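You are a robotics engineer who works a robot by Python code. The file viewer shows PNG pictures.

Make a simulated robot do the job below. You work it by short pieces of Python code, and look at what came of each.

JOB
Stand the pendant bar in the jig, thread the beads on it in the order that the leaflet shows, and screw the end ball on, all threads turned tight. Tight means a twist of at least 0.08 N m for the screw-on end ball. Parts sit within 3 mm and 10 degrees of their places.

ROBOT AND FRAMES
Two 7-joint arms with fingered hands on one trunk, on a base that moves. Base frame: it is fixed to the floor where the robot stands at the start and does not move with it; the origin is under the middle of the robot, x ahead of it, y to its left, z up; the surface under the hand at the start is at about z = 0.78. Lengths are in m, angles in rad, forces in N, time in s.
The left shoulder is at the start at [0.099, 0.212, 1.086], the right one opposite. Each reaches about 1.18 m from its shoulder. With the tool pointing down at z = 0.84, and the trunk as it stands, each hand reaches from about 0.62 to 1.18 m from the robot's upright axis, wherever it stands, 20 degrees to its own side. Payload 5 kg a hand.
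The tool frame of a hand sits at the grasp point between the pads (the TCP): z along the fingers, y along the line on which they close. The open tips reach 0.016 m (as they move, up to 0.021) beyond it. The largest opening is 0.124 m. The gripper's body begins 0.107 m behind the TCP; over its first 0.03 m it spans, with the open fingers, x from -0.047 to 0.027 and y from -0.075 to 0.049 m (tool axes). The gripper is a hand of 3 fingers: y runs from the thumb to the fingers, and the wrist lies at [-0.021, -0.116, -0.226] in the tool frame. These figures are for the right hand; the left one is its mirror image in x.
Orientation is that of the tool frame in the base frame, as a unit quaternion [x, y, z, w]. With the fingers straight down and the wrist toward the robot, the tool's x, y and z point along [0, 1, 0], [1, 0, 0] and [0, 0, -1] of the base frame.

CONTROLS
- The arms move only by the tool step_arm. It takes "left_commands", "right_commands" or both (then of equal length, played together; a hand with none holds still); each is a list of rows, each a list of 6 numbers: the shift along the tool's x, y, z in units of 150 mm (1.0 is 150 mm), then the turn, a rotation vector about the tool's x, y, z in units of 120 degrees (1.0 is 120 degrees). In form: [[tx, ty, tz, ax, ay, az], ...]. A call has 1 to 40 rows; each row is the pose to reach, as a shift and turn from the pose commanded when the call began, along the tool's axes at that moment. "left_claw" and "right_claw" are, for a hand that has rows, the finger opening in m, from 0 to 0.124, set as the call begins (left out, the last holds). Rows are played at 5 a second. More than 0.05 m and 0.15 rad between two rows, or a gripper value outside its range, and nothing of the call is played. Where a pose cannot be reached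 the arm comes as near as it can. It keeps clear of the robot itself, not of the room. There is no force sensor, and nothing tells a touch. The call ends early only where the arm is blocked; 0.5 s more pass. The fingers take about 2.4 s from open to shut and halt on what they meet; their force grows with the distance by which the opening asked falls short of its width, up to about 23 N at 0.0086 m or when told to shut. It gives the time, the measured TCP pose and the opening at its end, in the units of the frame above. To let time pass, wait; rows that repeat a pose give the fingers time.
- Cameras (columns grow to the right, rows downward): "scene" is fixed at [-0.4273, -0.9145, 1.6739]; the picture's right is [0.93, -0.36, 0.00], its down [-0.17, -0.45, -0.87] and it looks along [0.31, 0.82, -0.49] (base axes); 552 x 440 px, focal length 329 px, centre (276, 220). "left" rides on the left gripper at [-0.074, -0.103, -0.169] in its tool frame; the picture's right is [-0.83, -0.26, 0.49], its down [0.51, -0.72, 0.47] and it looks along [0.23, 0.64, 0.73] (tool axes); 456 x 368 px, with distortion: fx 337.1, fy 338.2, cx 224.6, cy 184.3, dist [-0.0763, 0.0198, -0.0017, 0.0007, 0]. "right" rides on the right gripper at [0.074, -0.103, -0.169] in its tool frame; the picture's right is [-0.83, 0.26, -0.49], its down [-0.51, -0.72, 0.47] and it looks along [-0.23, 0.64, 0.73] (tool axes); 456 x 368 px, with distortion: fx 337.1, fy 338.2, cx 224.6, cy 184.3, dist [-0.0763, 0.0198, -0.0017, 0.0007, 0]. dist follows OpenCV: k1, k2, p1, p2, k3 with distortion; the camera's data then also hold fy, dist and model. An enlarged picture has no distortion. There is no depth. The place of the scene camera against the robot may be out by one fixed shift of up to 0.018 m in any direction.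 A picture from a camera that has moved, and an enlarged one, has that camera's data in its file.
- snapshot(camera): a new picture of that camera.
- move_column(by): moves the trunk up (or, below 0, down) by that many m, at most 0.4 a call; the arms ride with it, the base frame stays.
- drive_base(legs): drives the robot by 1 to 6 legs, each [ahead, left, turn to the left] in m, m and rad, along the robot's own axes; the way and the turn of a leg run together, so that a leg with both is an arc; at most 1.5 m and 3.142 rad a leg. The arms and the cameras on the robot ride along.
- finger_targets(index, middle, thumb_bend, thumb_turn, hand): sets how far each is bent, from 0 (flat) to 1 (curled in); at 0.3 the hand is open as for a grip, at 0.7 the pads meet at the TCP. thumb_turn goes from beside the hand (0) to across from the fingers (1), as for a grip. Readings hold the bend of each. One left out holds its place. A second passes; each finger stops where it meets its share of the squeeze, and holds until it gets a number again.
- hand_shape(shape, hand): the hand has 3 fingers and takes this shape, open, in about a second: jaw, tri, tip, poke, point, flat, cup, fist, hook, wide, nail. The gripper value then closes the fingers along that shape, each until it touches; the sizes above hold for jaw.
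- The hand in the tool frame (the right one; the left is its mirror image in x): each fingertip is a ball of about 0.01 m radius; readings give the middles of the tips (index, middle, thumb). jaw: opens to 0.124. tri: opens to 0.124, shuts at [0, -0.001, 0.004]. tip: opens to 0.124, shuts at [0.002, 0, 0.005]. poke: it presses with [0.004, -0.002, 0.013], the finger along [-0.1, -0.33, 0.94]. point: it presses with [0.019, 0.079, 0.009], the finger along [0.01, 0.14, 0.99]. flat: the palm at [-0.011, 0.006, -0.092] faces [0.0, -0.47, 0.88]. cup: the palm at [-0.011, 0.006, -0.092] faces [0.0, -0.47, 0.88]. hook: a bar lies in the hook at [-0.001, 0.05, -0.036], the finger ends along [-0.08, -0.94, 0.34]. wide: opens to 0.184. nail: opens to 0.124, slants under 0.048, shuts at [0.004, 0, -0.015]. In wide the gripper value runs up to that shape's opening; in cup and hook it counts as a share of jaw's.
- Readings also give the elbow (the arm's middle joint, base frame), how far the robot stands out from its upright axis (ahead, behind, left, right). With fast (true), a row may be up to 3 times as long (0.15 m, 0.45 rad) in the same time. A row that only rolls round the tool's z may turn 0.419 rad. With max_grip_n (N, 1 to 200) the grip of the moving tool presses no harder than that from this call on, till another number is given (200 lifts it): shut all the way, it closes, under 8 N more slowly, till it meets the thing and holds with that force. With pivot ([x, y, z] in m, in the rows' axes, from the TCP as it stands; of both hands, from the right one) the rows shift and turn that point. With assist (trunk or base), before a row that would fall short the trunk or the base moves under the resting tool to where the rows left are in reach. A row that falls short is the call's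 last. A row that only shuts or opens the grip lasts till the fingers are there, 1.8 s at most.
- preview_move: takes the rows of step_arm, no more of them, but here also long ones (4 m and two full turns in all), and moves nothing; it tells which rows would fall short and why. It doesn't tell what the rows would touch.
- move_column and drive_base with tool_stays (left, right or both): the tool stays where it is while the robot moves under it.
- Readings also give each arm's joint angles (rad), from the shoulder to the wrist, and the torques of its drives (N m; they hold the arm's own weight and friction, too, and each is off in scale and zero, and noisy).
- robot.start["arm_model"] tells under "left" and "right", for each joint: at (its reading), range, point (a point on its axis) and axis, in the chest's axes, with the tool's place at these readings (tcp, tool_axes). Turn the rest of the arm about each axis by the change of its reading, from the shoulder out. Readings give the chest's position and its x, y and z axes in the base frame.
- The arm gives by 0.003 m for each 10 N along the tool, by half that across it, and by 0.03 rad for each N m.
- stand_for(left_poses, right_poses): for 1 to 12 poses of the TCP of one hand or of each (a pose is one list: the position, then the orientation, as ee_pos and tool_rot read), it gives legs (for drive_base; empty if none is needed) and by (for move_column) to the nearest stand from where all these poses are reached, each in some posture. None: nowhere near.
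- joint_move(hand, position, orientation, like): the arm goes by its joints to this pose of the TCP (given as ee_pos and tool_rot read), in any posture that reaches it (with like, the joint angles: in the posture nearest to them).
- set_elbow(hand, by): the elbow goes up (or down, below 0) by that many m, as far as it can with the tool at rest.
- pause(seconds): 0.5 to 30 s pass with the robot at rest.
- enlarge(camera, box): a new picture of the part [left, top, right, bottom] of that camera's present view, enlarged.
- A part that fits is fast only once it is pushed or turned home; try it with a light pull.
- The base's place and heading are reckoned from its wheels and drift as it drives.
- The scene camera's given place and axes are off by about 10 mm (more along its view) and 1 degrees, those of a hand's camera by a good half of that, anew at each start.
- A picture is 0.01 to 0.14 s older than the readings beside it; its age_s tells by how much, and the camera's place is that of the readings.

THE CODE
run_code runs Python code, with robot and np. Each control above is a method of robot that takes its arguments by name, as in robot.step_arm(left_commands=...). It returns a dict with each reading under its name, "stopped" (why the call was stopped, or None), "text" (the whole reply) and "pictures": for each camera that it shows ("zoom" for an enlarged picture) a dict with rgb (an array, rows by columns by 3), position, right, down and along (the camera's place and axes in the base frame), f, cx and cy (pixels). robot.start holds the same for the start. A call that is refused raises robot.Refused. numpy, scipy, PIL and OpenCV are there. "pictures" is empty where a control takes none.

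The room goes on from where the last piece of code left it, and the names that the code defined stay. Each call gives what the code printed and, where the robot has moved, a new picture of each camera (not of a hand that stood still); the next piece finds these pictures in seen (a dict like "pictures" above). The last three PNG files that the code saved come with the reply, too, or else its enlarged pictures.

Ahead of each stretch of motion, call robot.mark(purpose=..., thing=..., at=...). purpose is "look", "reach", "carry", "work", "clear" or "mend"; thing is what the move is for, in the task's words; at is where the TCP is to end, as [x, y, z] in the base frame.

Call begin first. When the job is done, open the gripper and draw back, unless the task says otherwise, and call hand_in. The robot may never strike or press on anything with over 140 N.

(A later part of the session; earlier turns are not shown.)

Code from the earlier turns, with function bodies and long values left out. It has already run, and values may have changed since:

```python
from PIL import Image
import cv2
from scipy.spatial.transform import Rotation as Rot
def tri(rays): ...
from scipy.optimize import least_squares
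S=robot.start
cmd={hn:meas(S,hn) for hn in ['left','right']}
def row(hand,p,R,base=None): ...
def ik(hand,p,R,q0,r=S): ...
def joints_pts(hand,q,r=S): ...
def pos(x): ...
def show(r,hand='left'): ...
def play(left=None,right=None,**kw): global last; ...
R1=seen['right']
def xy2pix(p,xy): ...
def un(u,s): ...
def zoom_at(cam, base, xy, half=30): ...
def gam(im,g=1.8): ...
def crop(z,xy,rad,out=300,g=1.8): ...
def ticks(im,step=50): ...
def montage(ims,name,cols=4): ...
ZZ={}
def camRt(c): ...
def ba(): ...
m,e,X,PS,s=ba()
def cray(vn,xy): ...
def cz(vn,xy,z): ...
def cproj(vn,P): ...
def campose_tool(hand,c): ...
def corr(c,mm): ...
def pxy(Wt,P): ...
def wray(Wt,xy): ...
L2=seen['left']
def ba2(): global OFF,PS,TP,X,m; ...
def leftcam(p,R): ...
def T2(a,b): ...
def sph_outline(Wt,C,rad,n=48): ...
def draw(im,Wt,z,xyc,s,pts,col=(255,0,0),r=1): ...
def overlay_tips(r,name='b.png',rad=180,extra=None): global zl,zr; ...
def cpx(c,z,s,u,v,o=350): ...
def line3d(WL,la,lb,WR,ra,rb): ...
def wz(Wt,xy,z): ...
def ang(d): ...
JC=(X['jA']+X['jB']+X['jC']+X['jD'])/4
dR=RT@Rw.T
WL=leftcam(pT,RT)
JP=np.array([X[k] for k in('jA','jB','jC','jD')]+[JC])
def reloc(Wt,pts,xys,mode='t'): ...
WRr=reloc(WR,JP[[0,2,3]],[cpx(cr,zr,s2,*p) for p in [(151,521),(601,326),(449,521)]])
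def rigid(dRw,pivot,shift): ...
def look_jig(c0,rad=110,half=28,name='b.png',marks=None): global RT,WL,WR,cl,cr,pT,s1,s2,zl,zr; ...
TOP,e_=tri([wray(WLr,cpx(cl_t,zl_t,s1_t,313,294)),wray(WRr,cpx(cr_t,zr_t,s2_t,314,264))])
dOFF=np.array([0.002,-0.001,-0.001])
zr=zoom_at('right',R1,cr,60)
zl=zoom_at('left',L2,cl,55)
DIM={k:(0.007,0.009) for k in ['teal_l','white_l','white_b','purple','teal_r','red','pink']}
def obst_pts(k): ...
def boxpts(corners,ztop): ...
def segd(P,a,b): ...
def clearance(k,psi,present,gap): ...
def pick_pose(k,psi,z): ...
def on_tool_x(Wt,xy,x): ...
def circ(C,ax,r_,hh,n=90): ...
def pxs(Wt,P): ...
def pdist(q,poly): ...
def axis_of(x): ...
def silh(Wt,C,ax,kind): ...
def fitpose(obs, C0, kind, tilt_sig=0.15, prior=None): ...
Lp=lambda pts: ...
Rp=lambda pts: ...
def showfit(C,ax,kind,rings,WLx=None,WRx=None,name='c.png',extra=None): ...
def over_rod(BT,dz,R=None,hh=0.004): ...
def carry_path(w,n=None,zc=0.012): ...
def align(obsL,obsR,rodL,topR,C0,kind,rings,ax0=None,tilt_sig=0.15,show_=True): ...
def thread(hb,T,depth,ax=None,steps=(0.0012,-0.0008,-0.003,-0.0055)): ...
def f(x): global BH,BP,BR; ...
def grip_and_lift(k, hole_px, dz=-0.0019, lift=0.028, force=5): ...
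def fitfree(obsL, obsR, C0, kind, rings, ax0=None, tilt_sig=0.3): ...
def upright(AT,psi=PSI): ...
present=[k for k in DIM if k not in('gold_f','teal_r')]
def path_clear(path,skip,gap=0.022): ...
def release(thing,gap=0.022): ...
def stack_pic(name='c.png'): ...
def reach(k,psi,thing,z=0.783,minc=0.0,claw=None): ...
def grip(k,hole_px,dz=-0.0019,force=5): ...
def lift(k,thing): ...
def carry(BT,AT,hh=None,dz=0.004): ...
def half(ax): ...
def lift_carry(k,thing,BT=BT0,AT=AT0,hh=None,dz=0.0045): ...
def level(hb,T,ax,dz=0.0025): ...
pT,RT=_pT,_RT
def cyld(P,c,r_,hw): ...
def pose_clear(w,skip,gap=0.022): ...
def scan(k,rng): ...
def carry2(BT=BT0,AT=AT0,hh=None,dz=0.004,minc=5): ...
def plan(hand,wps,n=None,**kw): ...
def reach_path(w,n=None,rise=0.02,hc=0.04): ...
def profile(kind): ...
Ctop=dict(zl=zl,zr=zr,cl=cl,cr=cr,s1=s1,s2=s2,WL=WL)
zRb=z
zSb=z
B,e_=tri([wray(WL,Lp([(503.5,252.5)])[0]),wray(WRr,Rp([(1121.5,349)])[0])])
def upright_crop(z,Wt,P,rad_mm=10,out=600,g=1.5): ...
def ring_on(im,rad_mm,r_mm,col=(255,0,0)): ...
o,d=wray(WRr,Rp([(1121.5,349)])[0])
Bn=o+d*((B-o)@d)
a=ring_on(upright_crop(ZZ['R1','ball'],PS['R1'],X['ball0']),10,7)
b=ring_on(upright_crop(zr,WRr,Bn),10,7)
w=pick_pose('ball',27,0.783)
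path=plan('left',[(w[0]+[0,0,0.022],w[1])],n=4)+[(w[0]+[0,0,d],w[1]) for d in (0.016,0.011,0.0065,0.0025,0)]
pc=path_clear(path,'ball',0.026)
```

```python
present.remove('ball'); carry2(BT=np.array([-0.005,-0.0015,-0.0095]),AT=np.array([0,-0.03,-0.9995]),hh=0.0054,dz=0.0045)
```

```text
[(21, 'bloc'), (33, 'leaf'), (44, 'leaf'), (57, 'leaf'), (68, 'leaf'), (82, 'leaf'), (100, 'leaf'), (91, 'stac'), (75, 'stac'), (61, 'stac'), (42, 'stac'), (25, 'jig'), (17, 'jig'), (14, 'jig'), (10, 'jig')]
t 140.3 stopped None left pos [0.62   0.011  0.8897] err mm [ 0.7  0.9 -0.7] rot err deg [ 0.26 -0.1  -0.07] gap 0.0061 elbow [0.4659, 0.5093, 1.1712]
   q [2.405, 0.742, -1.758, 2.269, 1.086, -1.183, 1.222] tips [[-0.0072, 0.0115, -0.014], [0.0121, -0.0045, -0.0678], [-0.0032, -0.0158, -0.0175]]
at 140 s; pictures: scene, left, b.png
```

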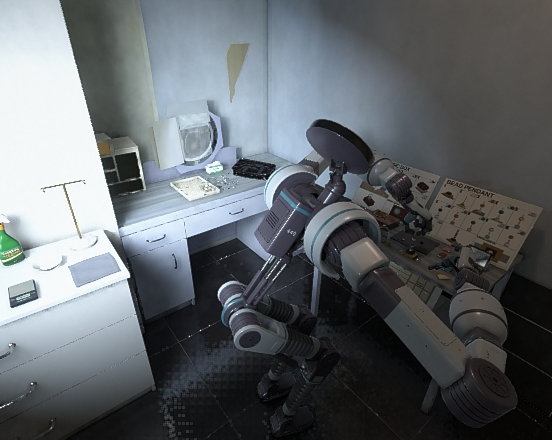

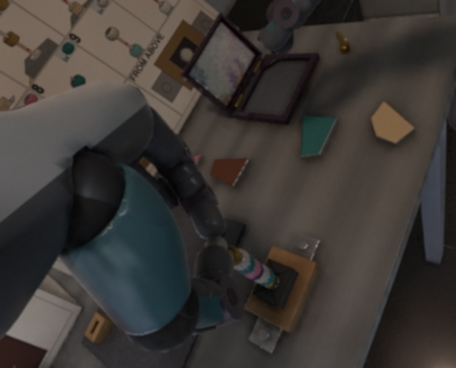

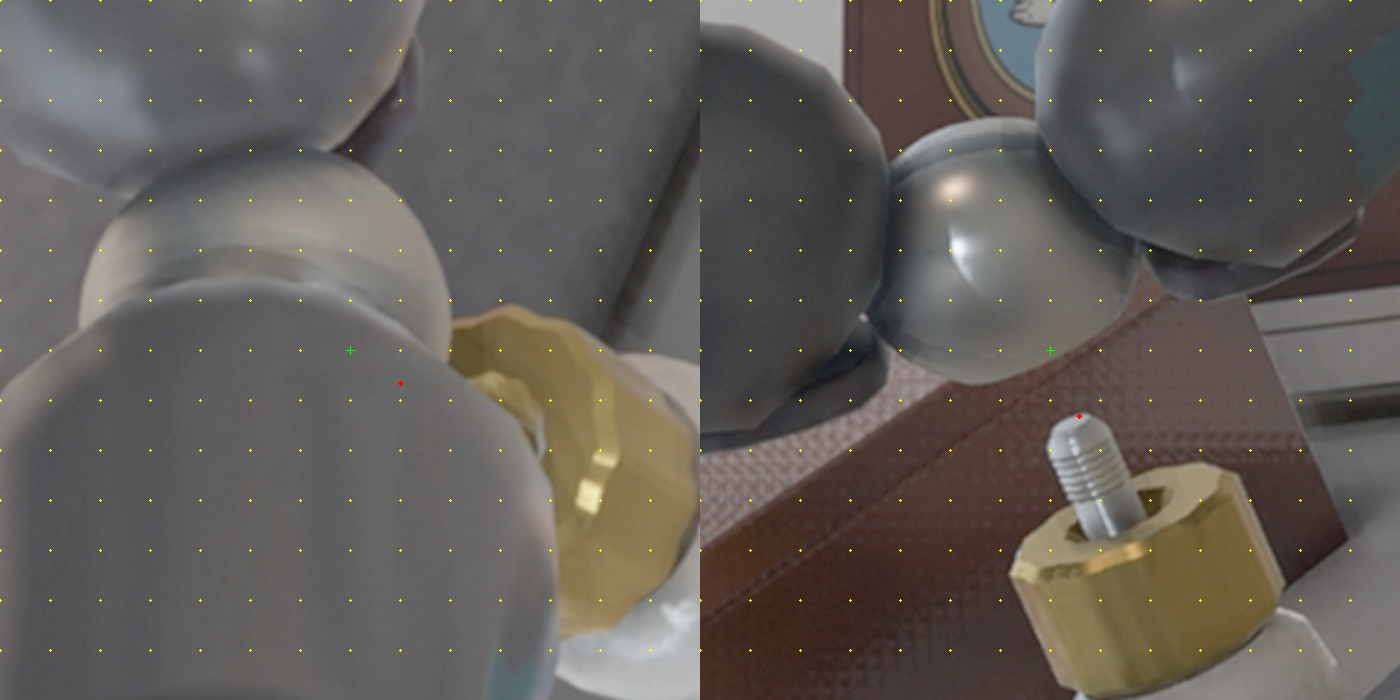

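```python
def plane_img(z,Wt,c,zz,rad=0.009,out=450,g=1.8):
    t=np.linspace(-rad,rad,out); U,V=np.meshgrid(t,t)
    Q=np.array([c[0],c[1],zz])+U[...,None]*np.array([0,-1.,0])+V[...,None]*np.array([-1.,0,0]); q=pxs(Wt,Q.reshape(-1,3))
    return cv2.remap(gam(z['rgb'],g),(q[:,0]*z['f']+z['cx']).reshape(out,out).astype(np.float32),(q[:,1]*z['f']+z['cy']).reshape(out,out).astype(np.float32),cv2.INTER_CUBIC)
o,d=wray(WRr,cpx(Ctop['cr'],Ctop['zr'],Ctop['s2'],1010-700,269)); T0=o+d*((TOP-o)@d)
P=wz(Ctop['WL'],cpx(Ctop['cl'],Ctop['zl'],Ctop['s1'],305,341),T0[2]); WL0=(Ctop['WL'][0],Ctop['WL'][1]+T0-P); print(T0,(T0-P)*1000)
gtop=tri([wray(WRr,cpx(Ctop['cr'],Ctop['zr'],Ctop['s2'],1062-700,390)),(T0,np.array([0,0,1.]))])[0]; ZG=gtop[2]; print('gold top below rod top',(T0[2]-ZG)*1000)
a=plane_img(Ctop['zl'],WL0,T0,ZG); b=plane_img(zl,WL,T0,ZG)
c=upright_crop(zr,WRr,T0+[0,0,0.007],11,900,1.4)
montage([ticks(a),ticks(b)],'a.png',2); Image.fromarray(ticks(c)).save('c.png')
```

```text
[0.618  0.0052 0.8891] [ 1.3866 -0.2924  0.    ]
gold top below rod top 5.9048560214237655
at 140 s; pictures: a.png, c.png
```

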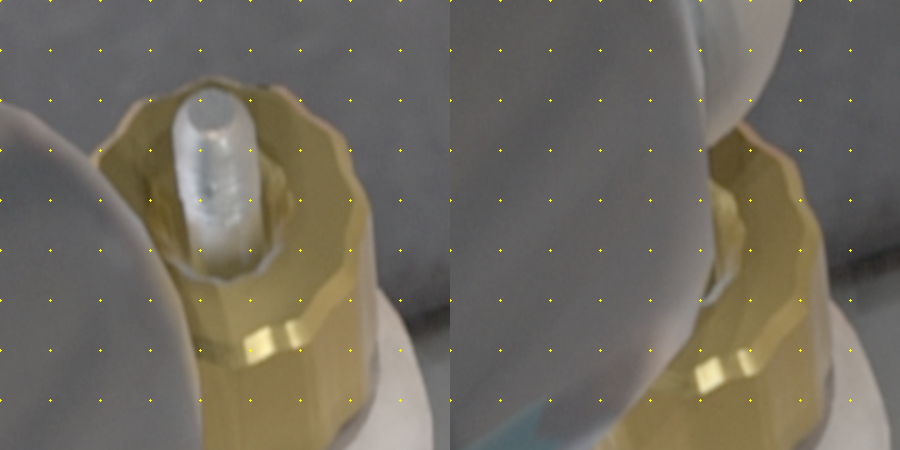

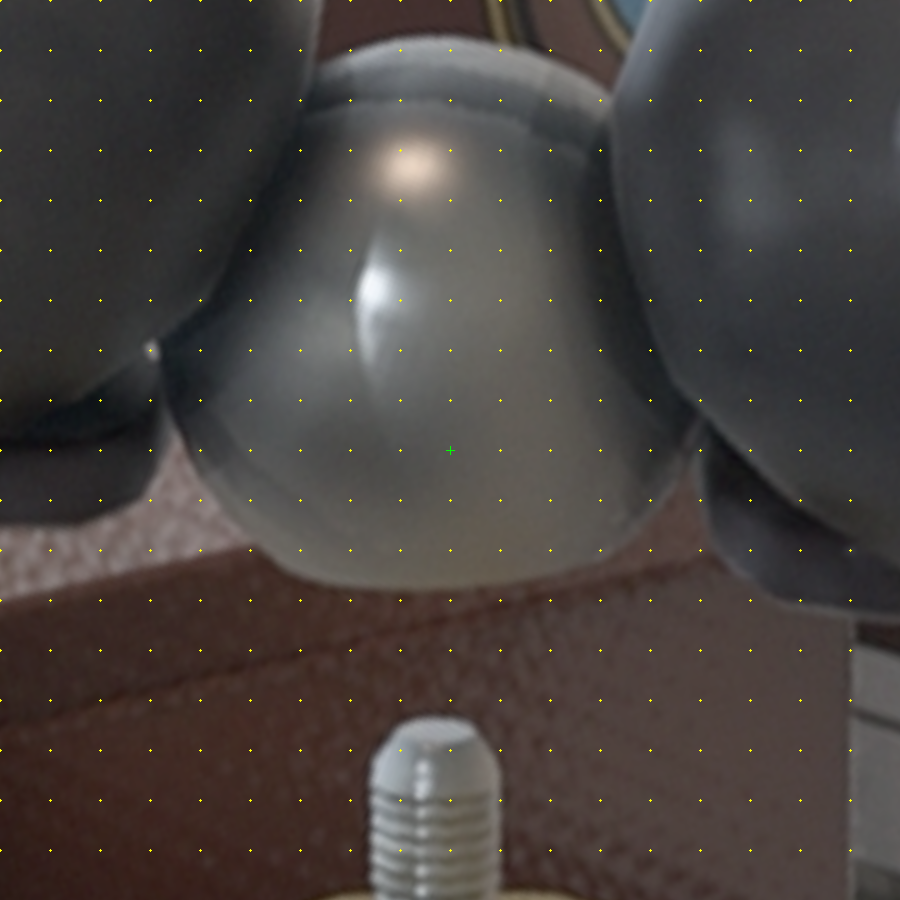

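```python
def fitball(WLx,lp,rp,C0,rad=0.007):
    def f(x):
        C=C0+x/1000; out=[]
        for Wt,qs in ((WLx,Lp(lp)),(WRr,Rp(rp))):
            for q in qs:
                o,d=wray(Wt,q); out.append((np.linalg.norm(np.cross(C-o,d))-rad)*1000)
        return out
    s=least_squares(f,np.zeros(3)); print('res mm',np.round(s.fun,2)); return C0+s.x/1000
WLx=(WL[0],WL[1]+np.array([0.00114,0,0]))
Cb=fitball(WLx,[(79,328),(88,272),(115,220),(345,158),(400,203),(437,262),(451,325),(447,362)],[(905,158),(950,128),(1000,117),(1035,122),(872,328),(905,361),(945,380),(1120,315),(1136,270)],T0+[0,0,0.0095])
o,d=wray(WRr,Rp([(1077,420)])[0]); T=o+d*((TOP-o)@d)
print('ball - top mm',(Cb-T)*1000,'tool',RT.T@(Cb-T)*1000,'BT',RT.T@(Cb-pT-np.array([0.00114,0,0])))
print(last['text'][last['text'].find('left joints allow'):][:80])
def spin_pose(base,piv,deg,dz=0):
    D=Rot.from_euler('z',deg,degrees=True).as_matrix(); p,R=base
    return (piv+D@(p+dOFF-piv)-dOFF+[0,0,dz],D@R)
for sg,mx in ((-1,220),(1,120)):
    rows=[row('left',*spin_pose(cmd['left'],Cb,sg*a,-0.005)) for a in range(10,mx+1,10)]
    print(robot.preview_move(left_commands=rows)['text'][:400])
q=np.array(last['left_joint angles'])
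for a in range(0,-211,-30):
    q,e_=ik('left',*spin_pose(cmd['left'],Cb,a),q); jp=joints_pts('left',q); print(a,q.round(2),round(e_,2),jp[3],jp[5])
```

```text
res mm [ 0.05  0.16  0.22  0.32  0.09 -0.01 -0.07 -0.19 -0.25 -0.07  0.   -0.11  0.11  0.16  0.17 -0.06 -0.24]
ball - top mm [0.4681 1.2136 9.9829] tool [ 1.2977 -0.388  -9.9758] BT [-0.0042 -0.0028 -0.0094]
left joints allow a turn about the tool's z of: [4.014, -1.92]
trunk travel left
left hand would fall short: row 19, 20, 21, 22 (row 19: joint 1, 7 at its end (1 is at the shoulder); short by 0.002 m and 0.646 rad; another posture of the arm reaches the last pose; with assist the robot looks for a place from which the rows are in reach)
left fingertips at the last pose, as now bent (base frame): [[0.615, 0.02, 0.898], [0.603, -0.001, 0.953], [0.623, -0.006, 0.902]]
every row is in reach
left fingertips at the last pose, as now bent (base frame): [[0.62, 0.02, 0.898], [0.601, 0.005, 0.953], [0.618, -0.007, 0.902]]
0 [ 2.43  0.75 -1.74  2.28  1.12 -1.19  1.21] 0.0 [0.4648 0.5112 1.1656] [0.5291 0.0752 1.1192]
-30 [ 2.37  0.81 -1.69  2.19  1.39 -0.95  0.5 ] 0.0 [0.4492 0.5341 1.1427] [0.5748 0.1098 1.1192]
-60 [ 2.25  0.79 -1.55  2.04  1.78 -1.   -0.27] 0.0 [0.4611 0.5255 1.1025] [0.6316 0.1169 1.1192]
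-90 [ 2.16  0.69 -1.45  1.89  2.03 -1.25 -0.87] 0.0 [0.4893 0.4899 1.0748] [0.6844 0.0946 1.1192]
-120 [ 2.14  0.57 -1.42  1.76  2.14 -1.54 -1.32] 0.0 [0.5196 0.4409 1.0653] [0.7189 0.0489 1.1192]
-150 [ 2.15  0.46 -1.43  1.69  2.15 -1.82 -1.71] 0.0 [0.5428 0.392  1.0662] [ 0.726  -0.0079  1.1192]
-180 [ 2.26  0.38 -1.58  1.69  2.13 -1.96 -2.17] 0.0 [0.5551 0.3567 1.1137] [ 0.7037 -0.0607  1.1191]
-210 [ 2.44  0.32 -1.78  1.77  2.04 -1.96 -2.66] 0.0 [0.5526 0.3299 1.1864] [ 0.658  -0.0952  1.1191]
at 140 s; pictures: scene
```

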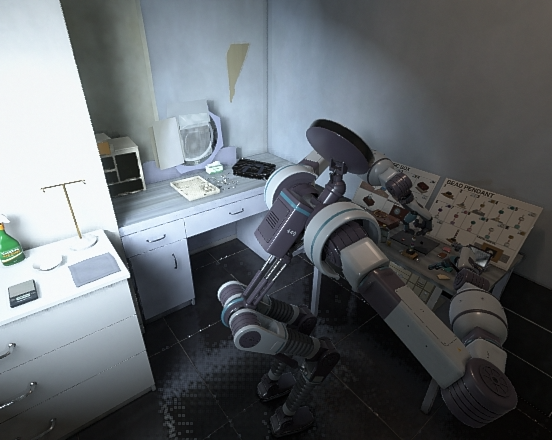

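```python
p0,Ra=cmd['left']; w=(p0+(T+[0,0,0.0054+0.0012]-Cb),Ra)
r=play([((p0+w[0])/2,Ra),w])
look_jig(TOP+[0,0,0.002],140,marks=np.array([TOP]))
b=plane_img(zl,WL,T0,ZG); montage([ticks(plane_img(Ctop['zl'],WL0,T0,ZG)),ticks(b)],'a.png',2)
```

```text
t 141.0 stopped None left pos [0.6213 0.0082 0.887 ] err mm [ 2.4 -0.7 -0.1] rot err deg [ 0.26 -0.1  -0.01] gap 0.0061 elbow [0.4647, 0.51, 1.1712]
   q [2.402, 0.738, -1.758, 2.269, 1.079, -1.183, 1.225] tips [[-0.0072, 0.0115, -0.014], [0.0121, -0.0045, -0.0678], [-0.0032, -0.0158, -0.0175]]
at 141 s; pictures: scene, b.png, a.png
```

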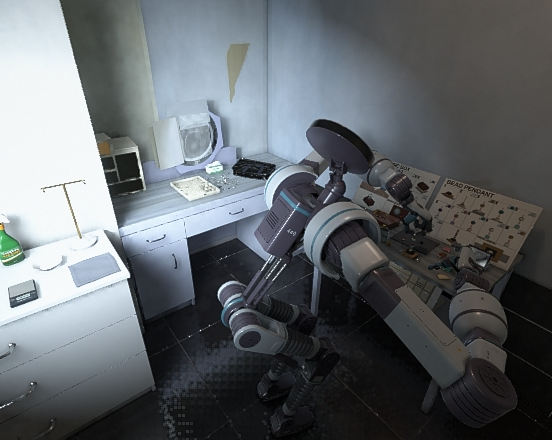

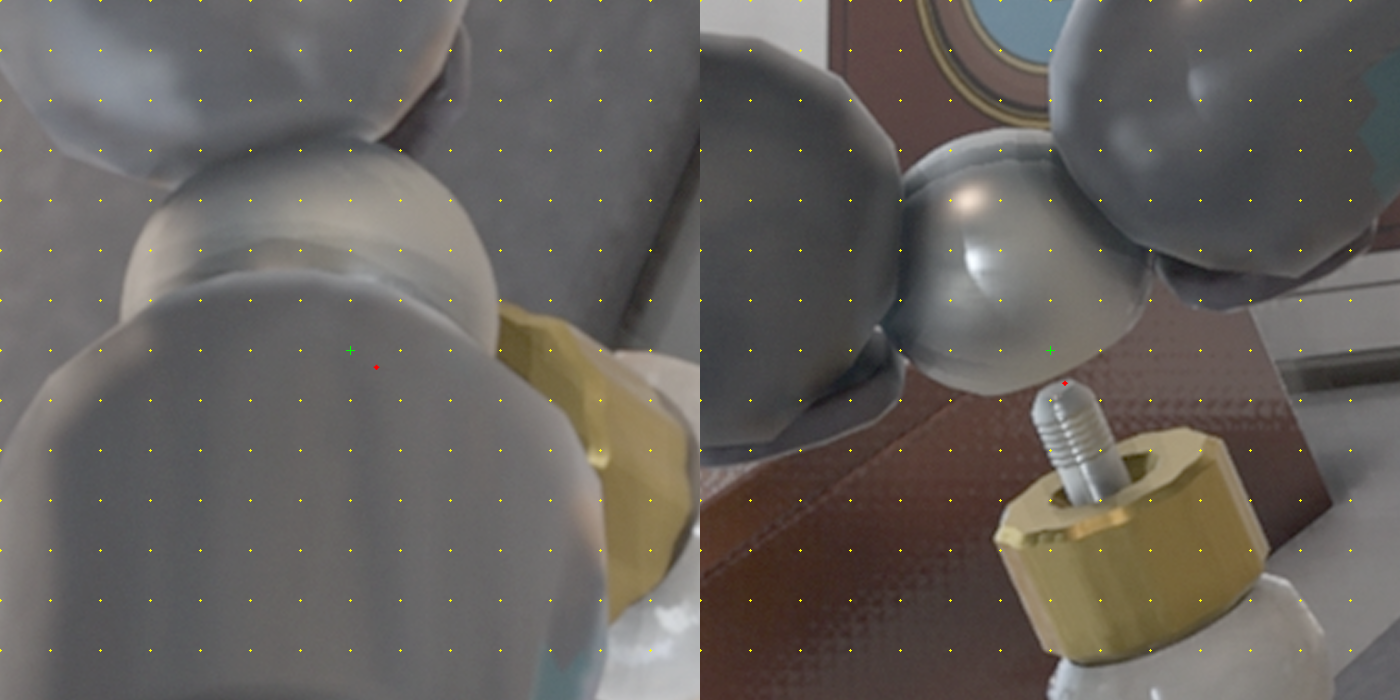

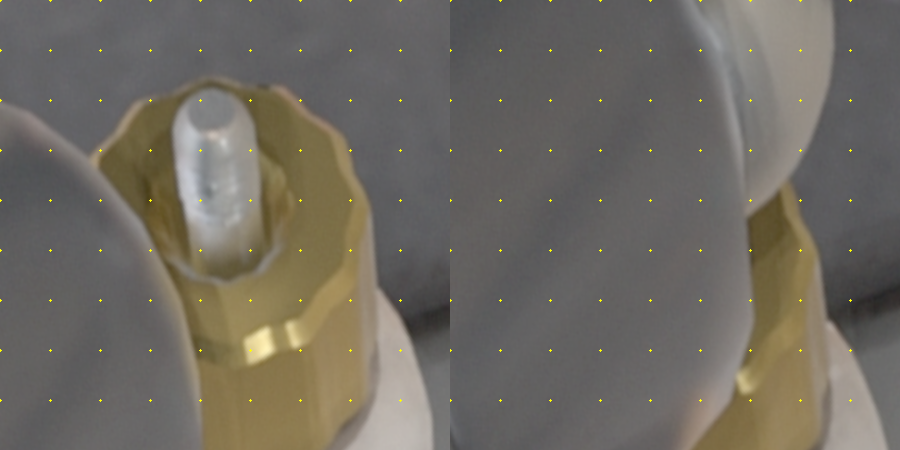

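```python
sh=np.array([0.0018,0,0]); WLx=(WL[0],WL[1]+sh)
Cb=fitball(WLx,[(121,320),(130,262),(158,210),(388,150),(443,195),(480,254),(497,318),(495,355)],[(918,168),(963,139),(1013,128),(1048,133),(885,339),(918,372),(958,391),(1133,326),(1149,281)],T0+[0,0,0.0065])
o,d=wray(WRr,Rp([(1062,386)])[0]); T=o+d*((TOP-o)@d)
print('ball - top mm',(Cb-T)*1000,'tool',RT.T@(Cb-T)*1000)
if np.linalg.norm((Cb-T)[:2])<0.001:
    robot.mark(purpose='work',thing='screw-on end ball',at=[0.62,0.009,0.883])
    p0,Ra=cmd['left']; e=(T-Cb)*[1,1,0]; gap_=Cb[2]-T[2]-0.0054
    r=play([(p0+e+[0,0,-d_],Ra) for d_ in (gap_*0.5,gap_+0.0005,gap_+0.0015,gap_+0.0022)])
    print(r['left_joint torques'])
    look_jig(TOP+[0,0,0.002],140,marks=np.array([TOP]))
    c=upright_crop(zr,WRr,T0+[0,0,0.002],11,900,1.4); Image.fromarray(ticks(c)).save('c.png')
```

```text
res mm [-0.1   0.04  0.1   0.2  -0.   -0.1  -0.05 -0.09 -0.2  -0.03  0.06 -0.05  0.02  0.05  0.07 -0.03 -0.18]
ball - top mm [ 0.1437 -0.0879  7.4422] tool [-0.019  -0.0559 -7.4439]
t 142.2 stopped None left pos [0.6201 0.0083 0.8819] err mm [ 1.4 -0.7 -0.9] rot err deg [ 0.26 -0.1  -0.01] gap 0.0061 elbow [0.47, 0.5066, 1.1675]
   q [2.393, 0.738, -1.761, 2.269, 1.066, -1.182, 1.229] tips [[-0.0072, 0.0115, -0.014], [0.0121, -0.0045, -0.0678], [-0.0032, -0.0158, -0.0175]]
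[35.71, -2.95, 16.39, -0.45, -1.08, 0.69, 0.24]
at 142 s; pictures: scene, left, b.png, c.png
```

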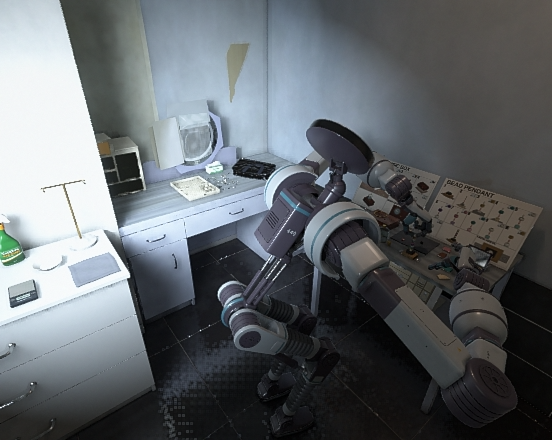

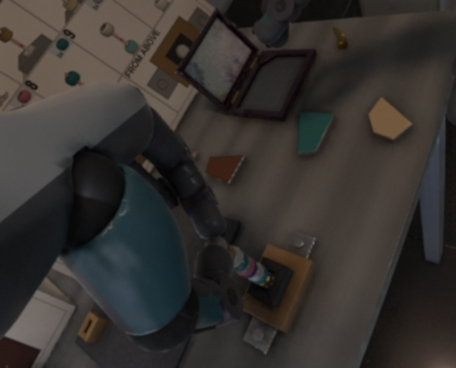

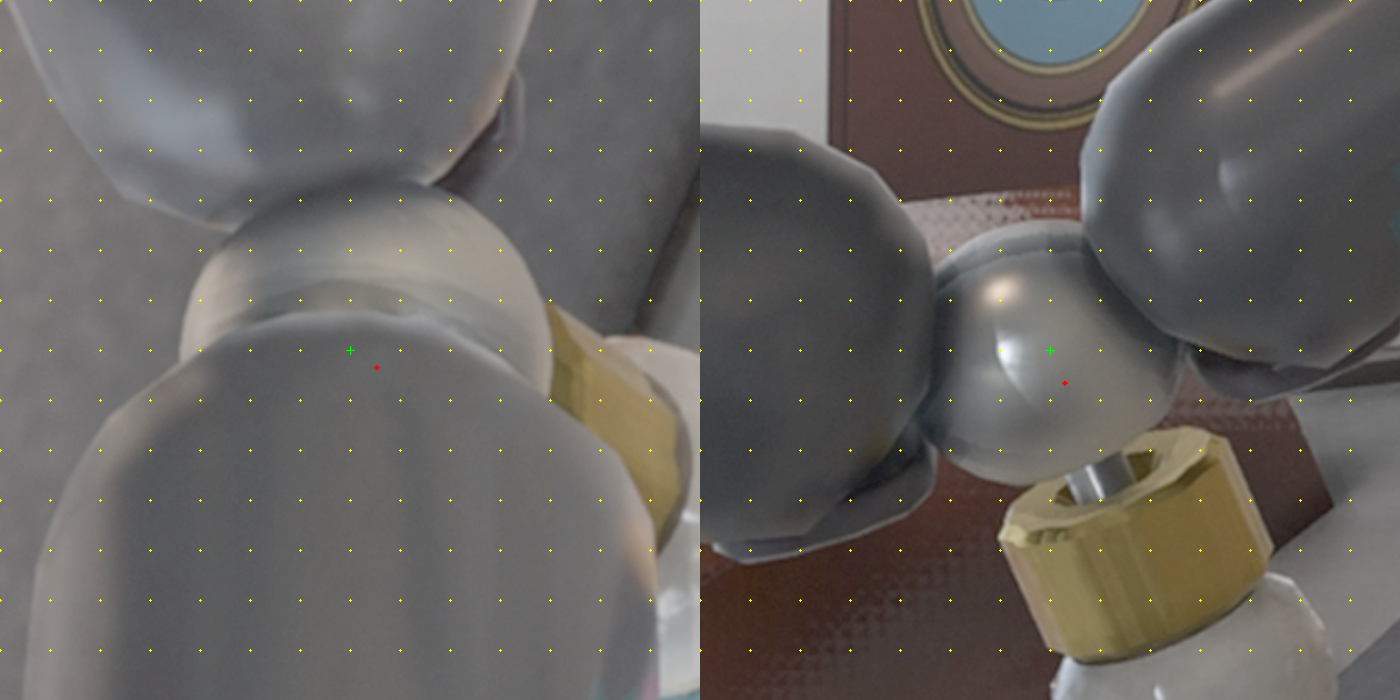

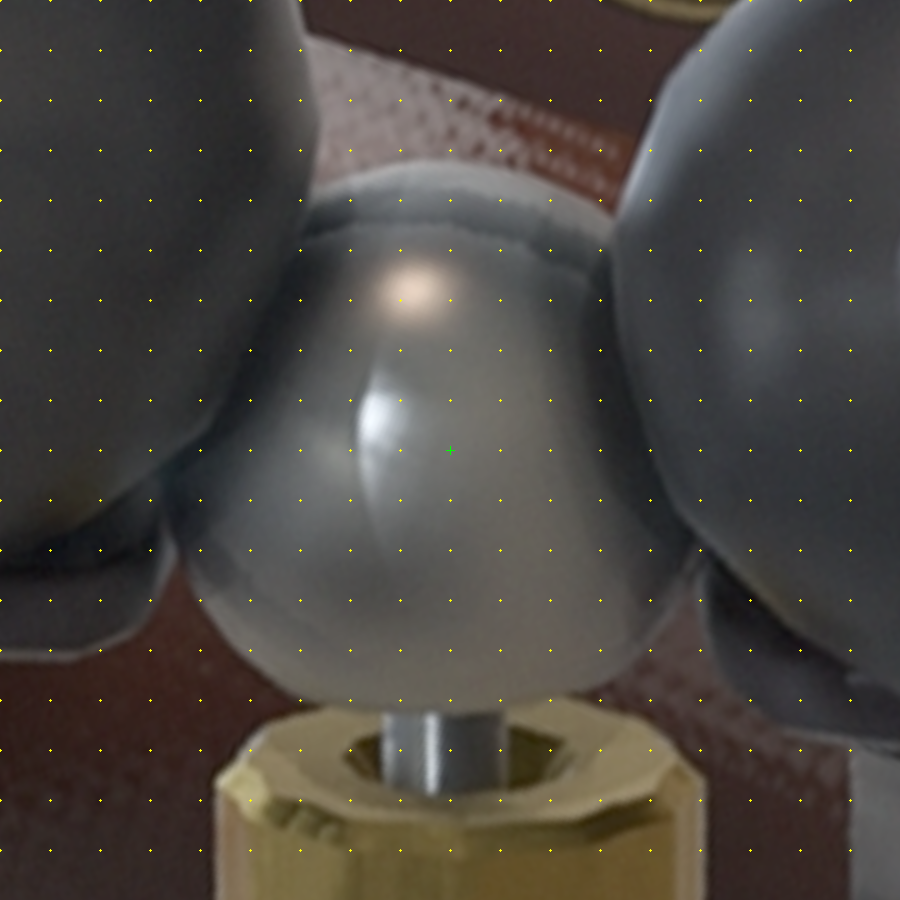

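```python
BTb=np.array([-0.0045,-0.0022,-0.0094])
def spin(deg,feed=0.0,pre=0.0,step=8.2,shift=np.zeros(3),BT=None,**kw):
    # turn about the vertical through the ball; rotation vectors are left unwrapped
    global last
    BT=BTb if BT is None else BT
    p0,Ra=cmd['left']; piv=p0+Ra@BT; axT=Ra.T@np.array([0,0,1.])
    n=int(np.ceil(abs(deg)/step))+2
    v=np.ones(n); v[0]=v[-1]=0.35; v[1]=v[-2]=0.75; s_=np.cumsum(v)/v.sum()
    rows=[]
    for i,u in enumerate(s_):
        D=Rot.from_euler('z',deg*u,degrees=True).as_matrix()
        p=piv+D@(p0-piv)+np.array([0,0,-feed*u-pre*min(1,(i+1)/2)])+shift*u
        rows.append(list(Ra.T@(p-p0)/0.15)+list(axT*deg*u/120))
    r=robot.step_arm(left_commands=rows,**kw); cmd['left']=(p,D@Ra); last=r; show(r); print('   torques',r['left_joint torques'])
    return r
def yaw(): return np.degrees(np.arctan2(cmd['left'][1][1,1],cmd['left'][1][0,1]))
def side_pic(name='c.png',rad=13):
    global zside
    c=pxy(WRr,T0+[0,0,-0.002]); zside=zoom_at('right',R1,c,28)
    im=upright_crop(zside,WRr,T0+[0,0,-0.002],rad,int(rad*70),1.4); Image.fromarray(ticks(im,35)).save(name); return im
side0=side_pic('a.png')
r=spin(-90,feed=0.0002,pre=0.0005); print(yaw())
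side1=side_pic(); look_jig(TOP+[0,0,-0.004],170,marks=np.array([T0]))
```

```text
t 145.4 stopped None left pos [0.619  0.001  0.8825] err mm [ 0.7 -1.   0.4] rot err deg [ 0.16  0.08 -0.07] gap 0.0039 elbow [0.4855, 0.4874, 1.1125]
   q [2.231, 0.688, -1.597, 1.881, 2.077, -1.155, -0.918] tips [[-0.0068, 0.0107, -0.014], [0.0127, -0.0036, -0.069], [-0.004, -0.0154, -0.0162]]
   torques [39.51, 0.09, 17.13, -0.17, 1.03, 0.65, 0.26]
-114.9985620640973
at 145 s; pictures: scene, left, a.png, c.png, b.png
```

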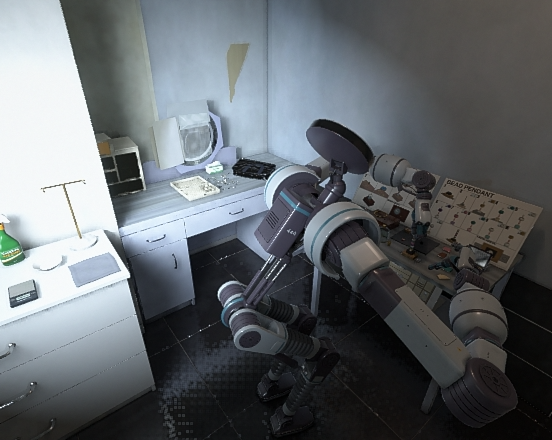

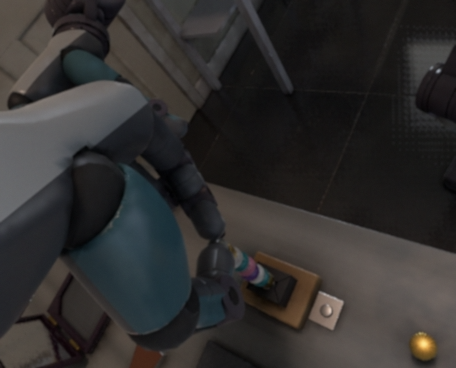

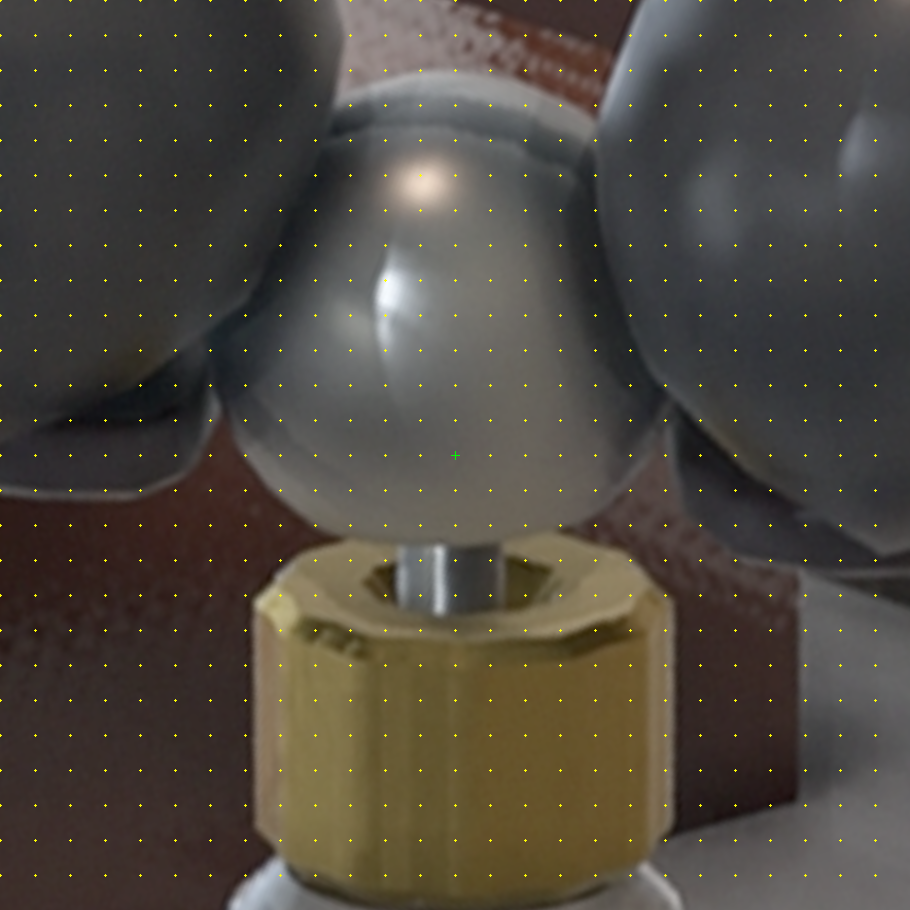

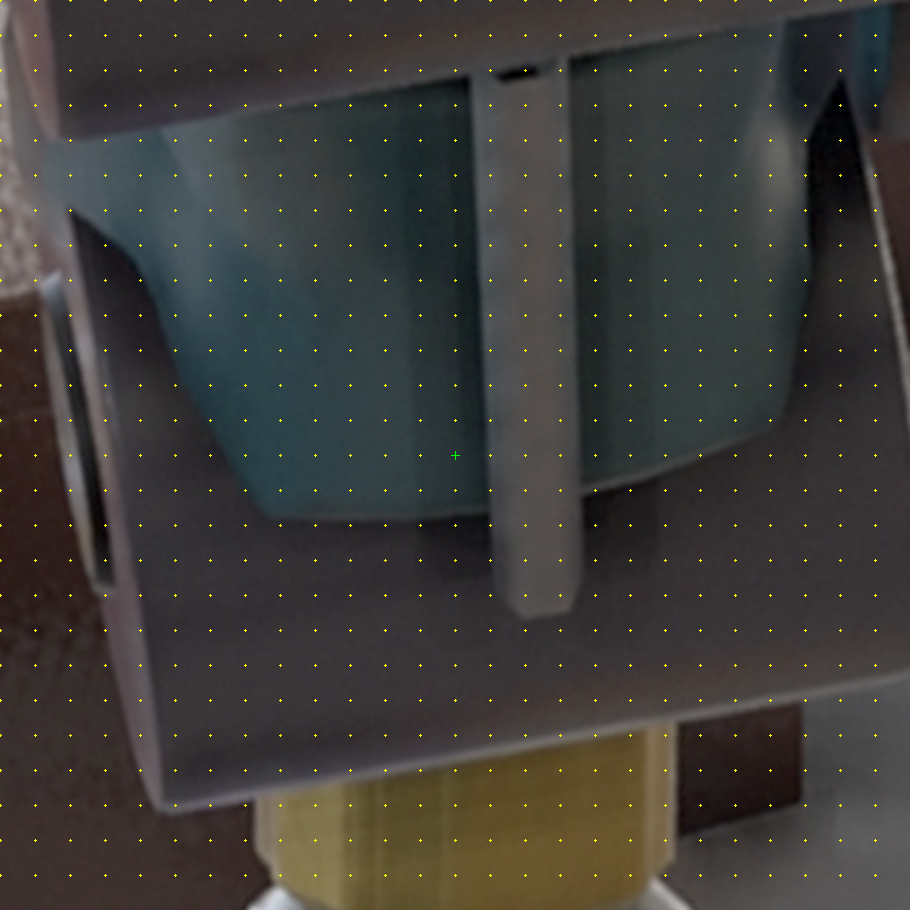

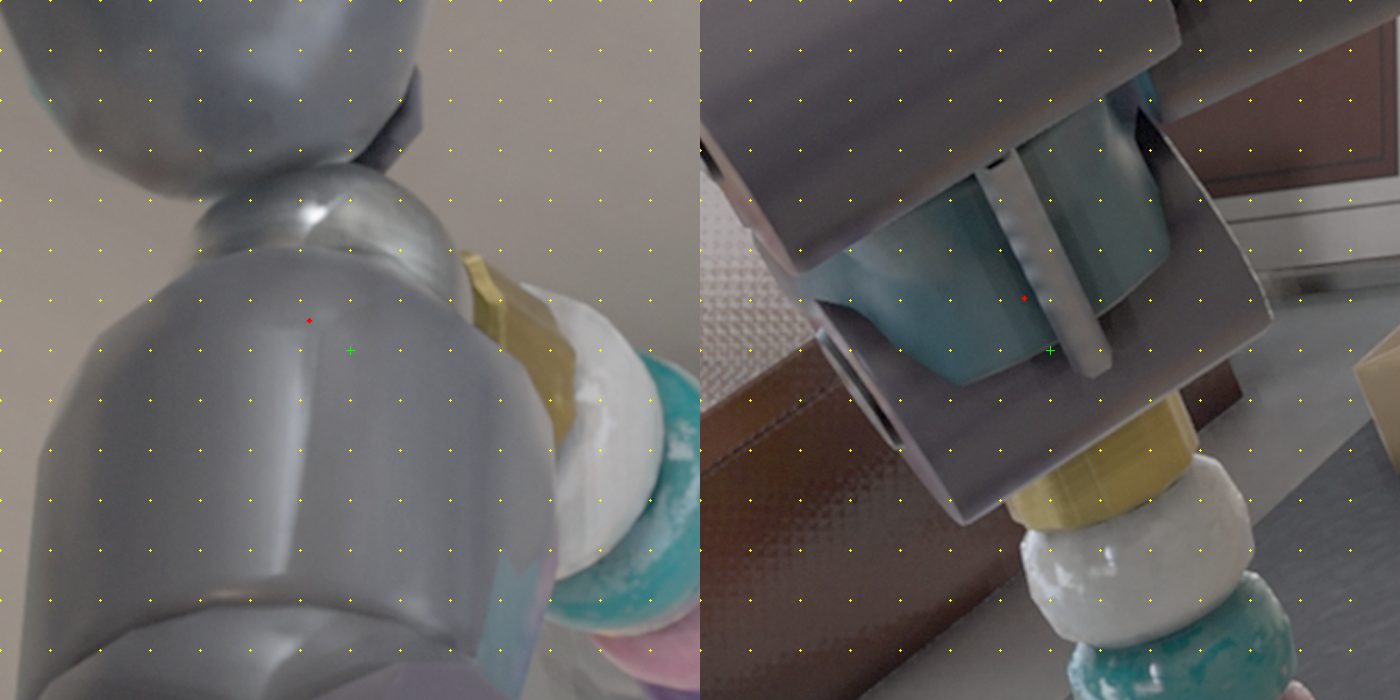

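```python
def tall_pic(name='c.png'):
    P=JC+[0,0,0.042]; z=zoom_at('right',R1,pxy(WRr,P),64)
    im=upright_crop(z,WRr,P,52,1040,1.5)[:,300:740].copy(); return ticks(im,40),z
t1,ztall=tall_pic()
c=cproj('S',JC+[0,0,0.045]); zs=zoom_at('scene',S['pictures']['scene'],c,20)
s1_=upright_crop(zs,PS['S'],JC+[0,0,0.042],52,1040,1.5)[:,300:740].copy(); s0_=upright_crop(zSb,PS['S'],JC+[0,0,0.042],52,1040,1.5)[:,300:740].copy()
t0=upright_crop(zRb,WRr,JC+[0,0,0.042],52,1040,1.5)[:,300:740].copy()
montage([ticks(t0,40),t1,ticks(s0_,40),ticks(s1_,40)],'a.png',4)
```

```text
at 145 s; pictures: a.png
```

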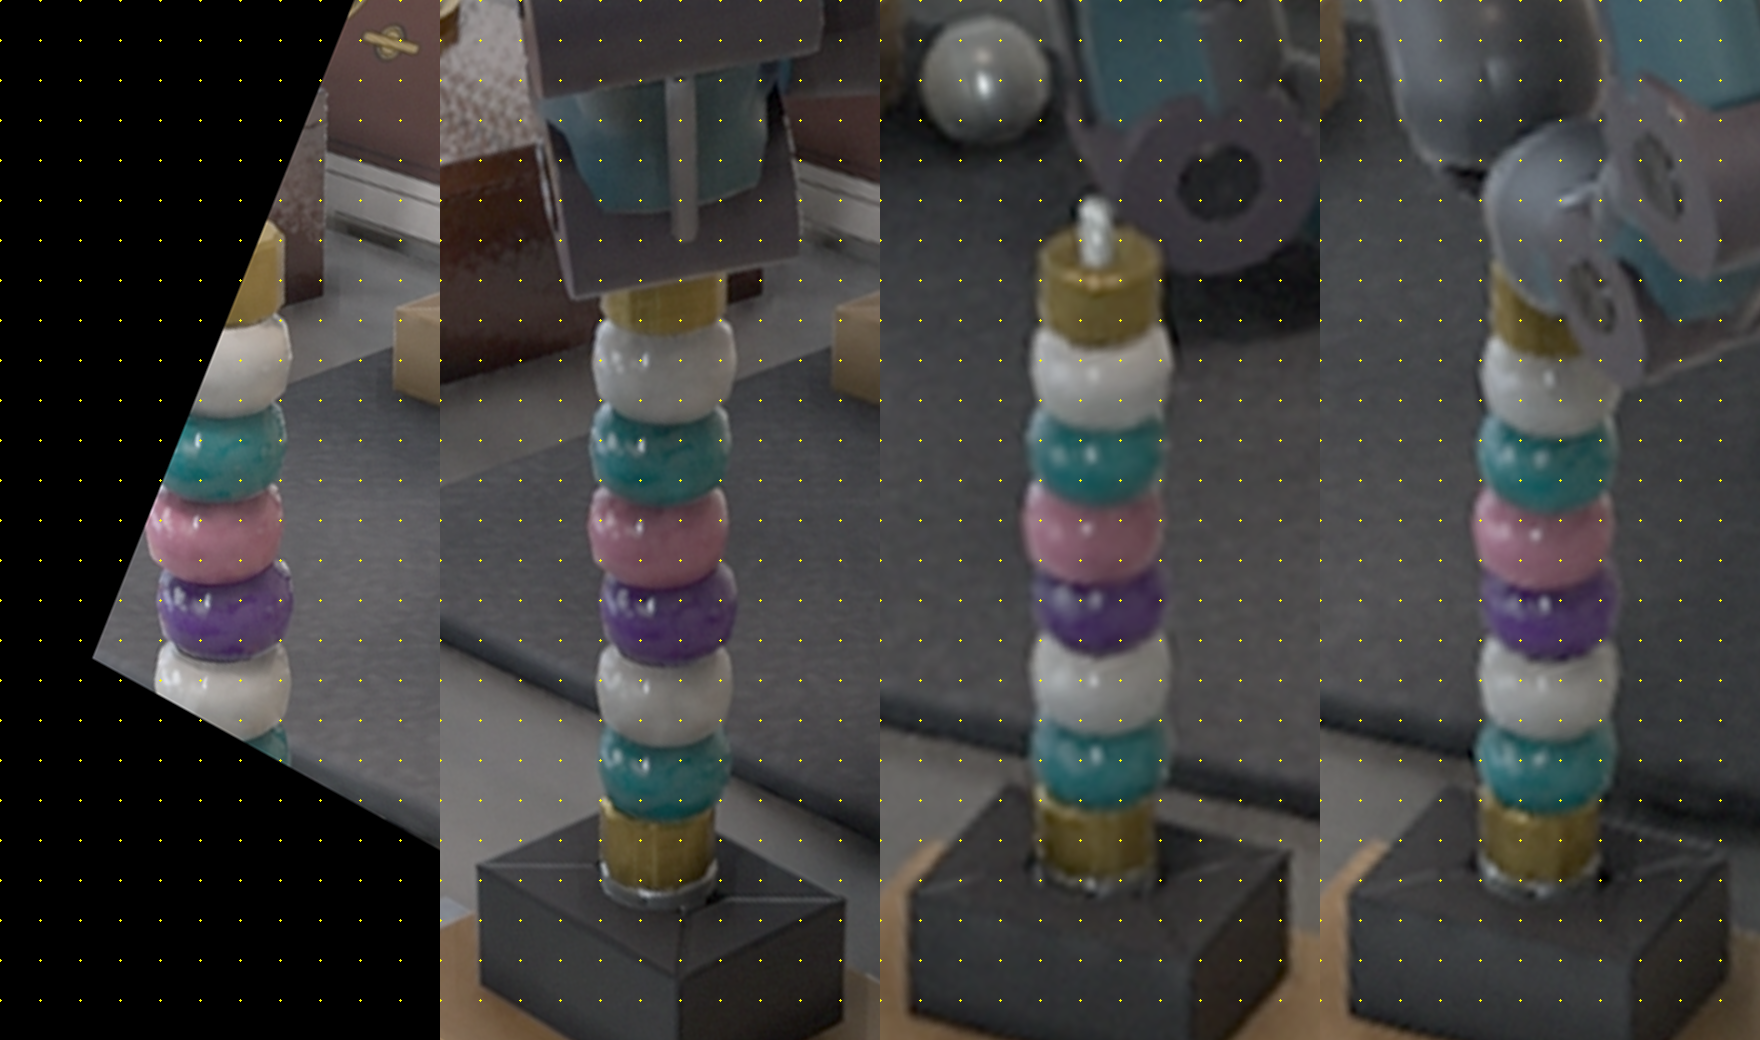

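```python
def jig_view(name='b.png'):
    global zj,cj,sj,WLj
    WLj=leftcam(cmd['left'][0]+dOFF,dR@cmd['left'][1]); cj=pxy(WLj,JC); zj=zoom_at('left',L2,cj,36)
    a,sj=crop(zj,cj,180,900,2.2); draw(a,WLj,zj,cj,sj,JP,(255,0,0),2); Image.fromarray(ticks(a)).save(name)
jig_view()
print(campose_tool('left',zj)[0]-cmd['left'][0])
```

```text
[ 0.0016  0.0007 -0.0001]
at 145 s; pictures: b.png
```

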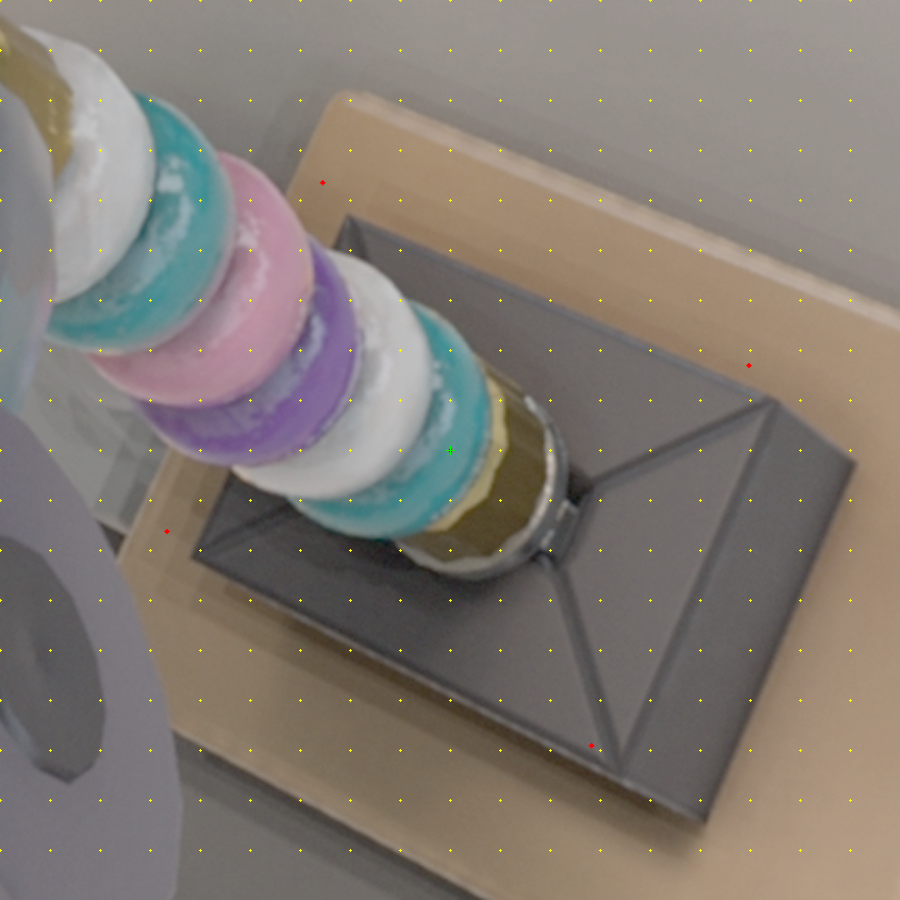

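```python
BTb=np.array([-0.0032,-0.001,-0.0094])
def spin(deg,feed=0.0,shift0=np.zeros(3),step=8.2,shift=np.zeros(3),BT=None,**kw):
    global last
    BT=BTb if BT is None else BT
    p0,Ra=cmd['left']; piv=p0+Ra@BT; axT=Ra.T@np.array([0,0,1.])
    n=int(np.ceil(abs(deg)/step))+2
    v=np.ones(n); v[0]=v[-1]=0.35; v[1]=v[-2]=0.75; s_=np.cumsum(v)/v.sum()
    rows=[]
    for i,u in enumerate(s_):
        D=Rot.from_euler('z',deg*u,degrees=True).as_matrix()
        p=piv+D@(p0-piv)+np.array([0,0,-feed*u])+np.array(shift0)*min(1,(i+1)/2)+np.array(shift)*u
        rows.append(list(Ra.T@(p-p0)/0.15)+list(axT*deg*u/120))
    r=robot.step_arm(left_commands=rows,**kw); cmd['left']=(p,D@Ra); last=r; show(r); print('   torques',r['left_joint torques'],'yaw',round(yaw(),1))
    return r
r=spin(-88,feed=0.0002,shift0=[0.0012,0.0026,0])
side2=side_pic(); look_jig(TOP+[0,0,-0.004],170,marks=np.array([T0]))
c=cproj('S',JC+[0,0,0.045]); zs=zoom_at('scene',S['pictures']['scene'],c,20)
def check(name='a.png'):
    t,_=tall_pic(); zs=zoom_at('scene',S['pictures']['scene'],cproj('S',JC+[0,0,0.045]),20)
    s_=upright_crop(zs,PS['S'],JC+[0,0,0.042],52,1040,1.5)[:,300:740].copy()
    montage([t,s0_,ticks(s_,40)],name,3)
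check()
```

```text
t 148.5 stopped None left pos [0.6166 0.0018 0.8826] err mm [ 1.6 -2.2  0.7] rot err deg [-0.16 -0.08 -0.  ] gap 0.0041 elbow [0.5504, 0.3556, 1.156]
   q [2.353, 0.374, -1.73, 1.679, 2.189, -1.841, -2.218] tips [[-0.0068, 0.0107, -0.014], [0.0127, -0.0036, -0.069], [-0.0029, -0.0164, -0.0162]]
   torques [42.92, -0.86, 16.67, -0.66, 0.59, -0.7, 0.24] yaw 157.0
at 148 s; pictures: scene, left, c.png, b.png, a.png
```

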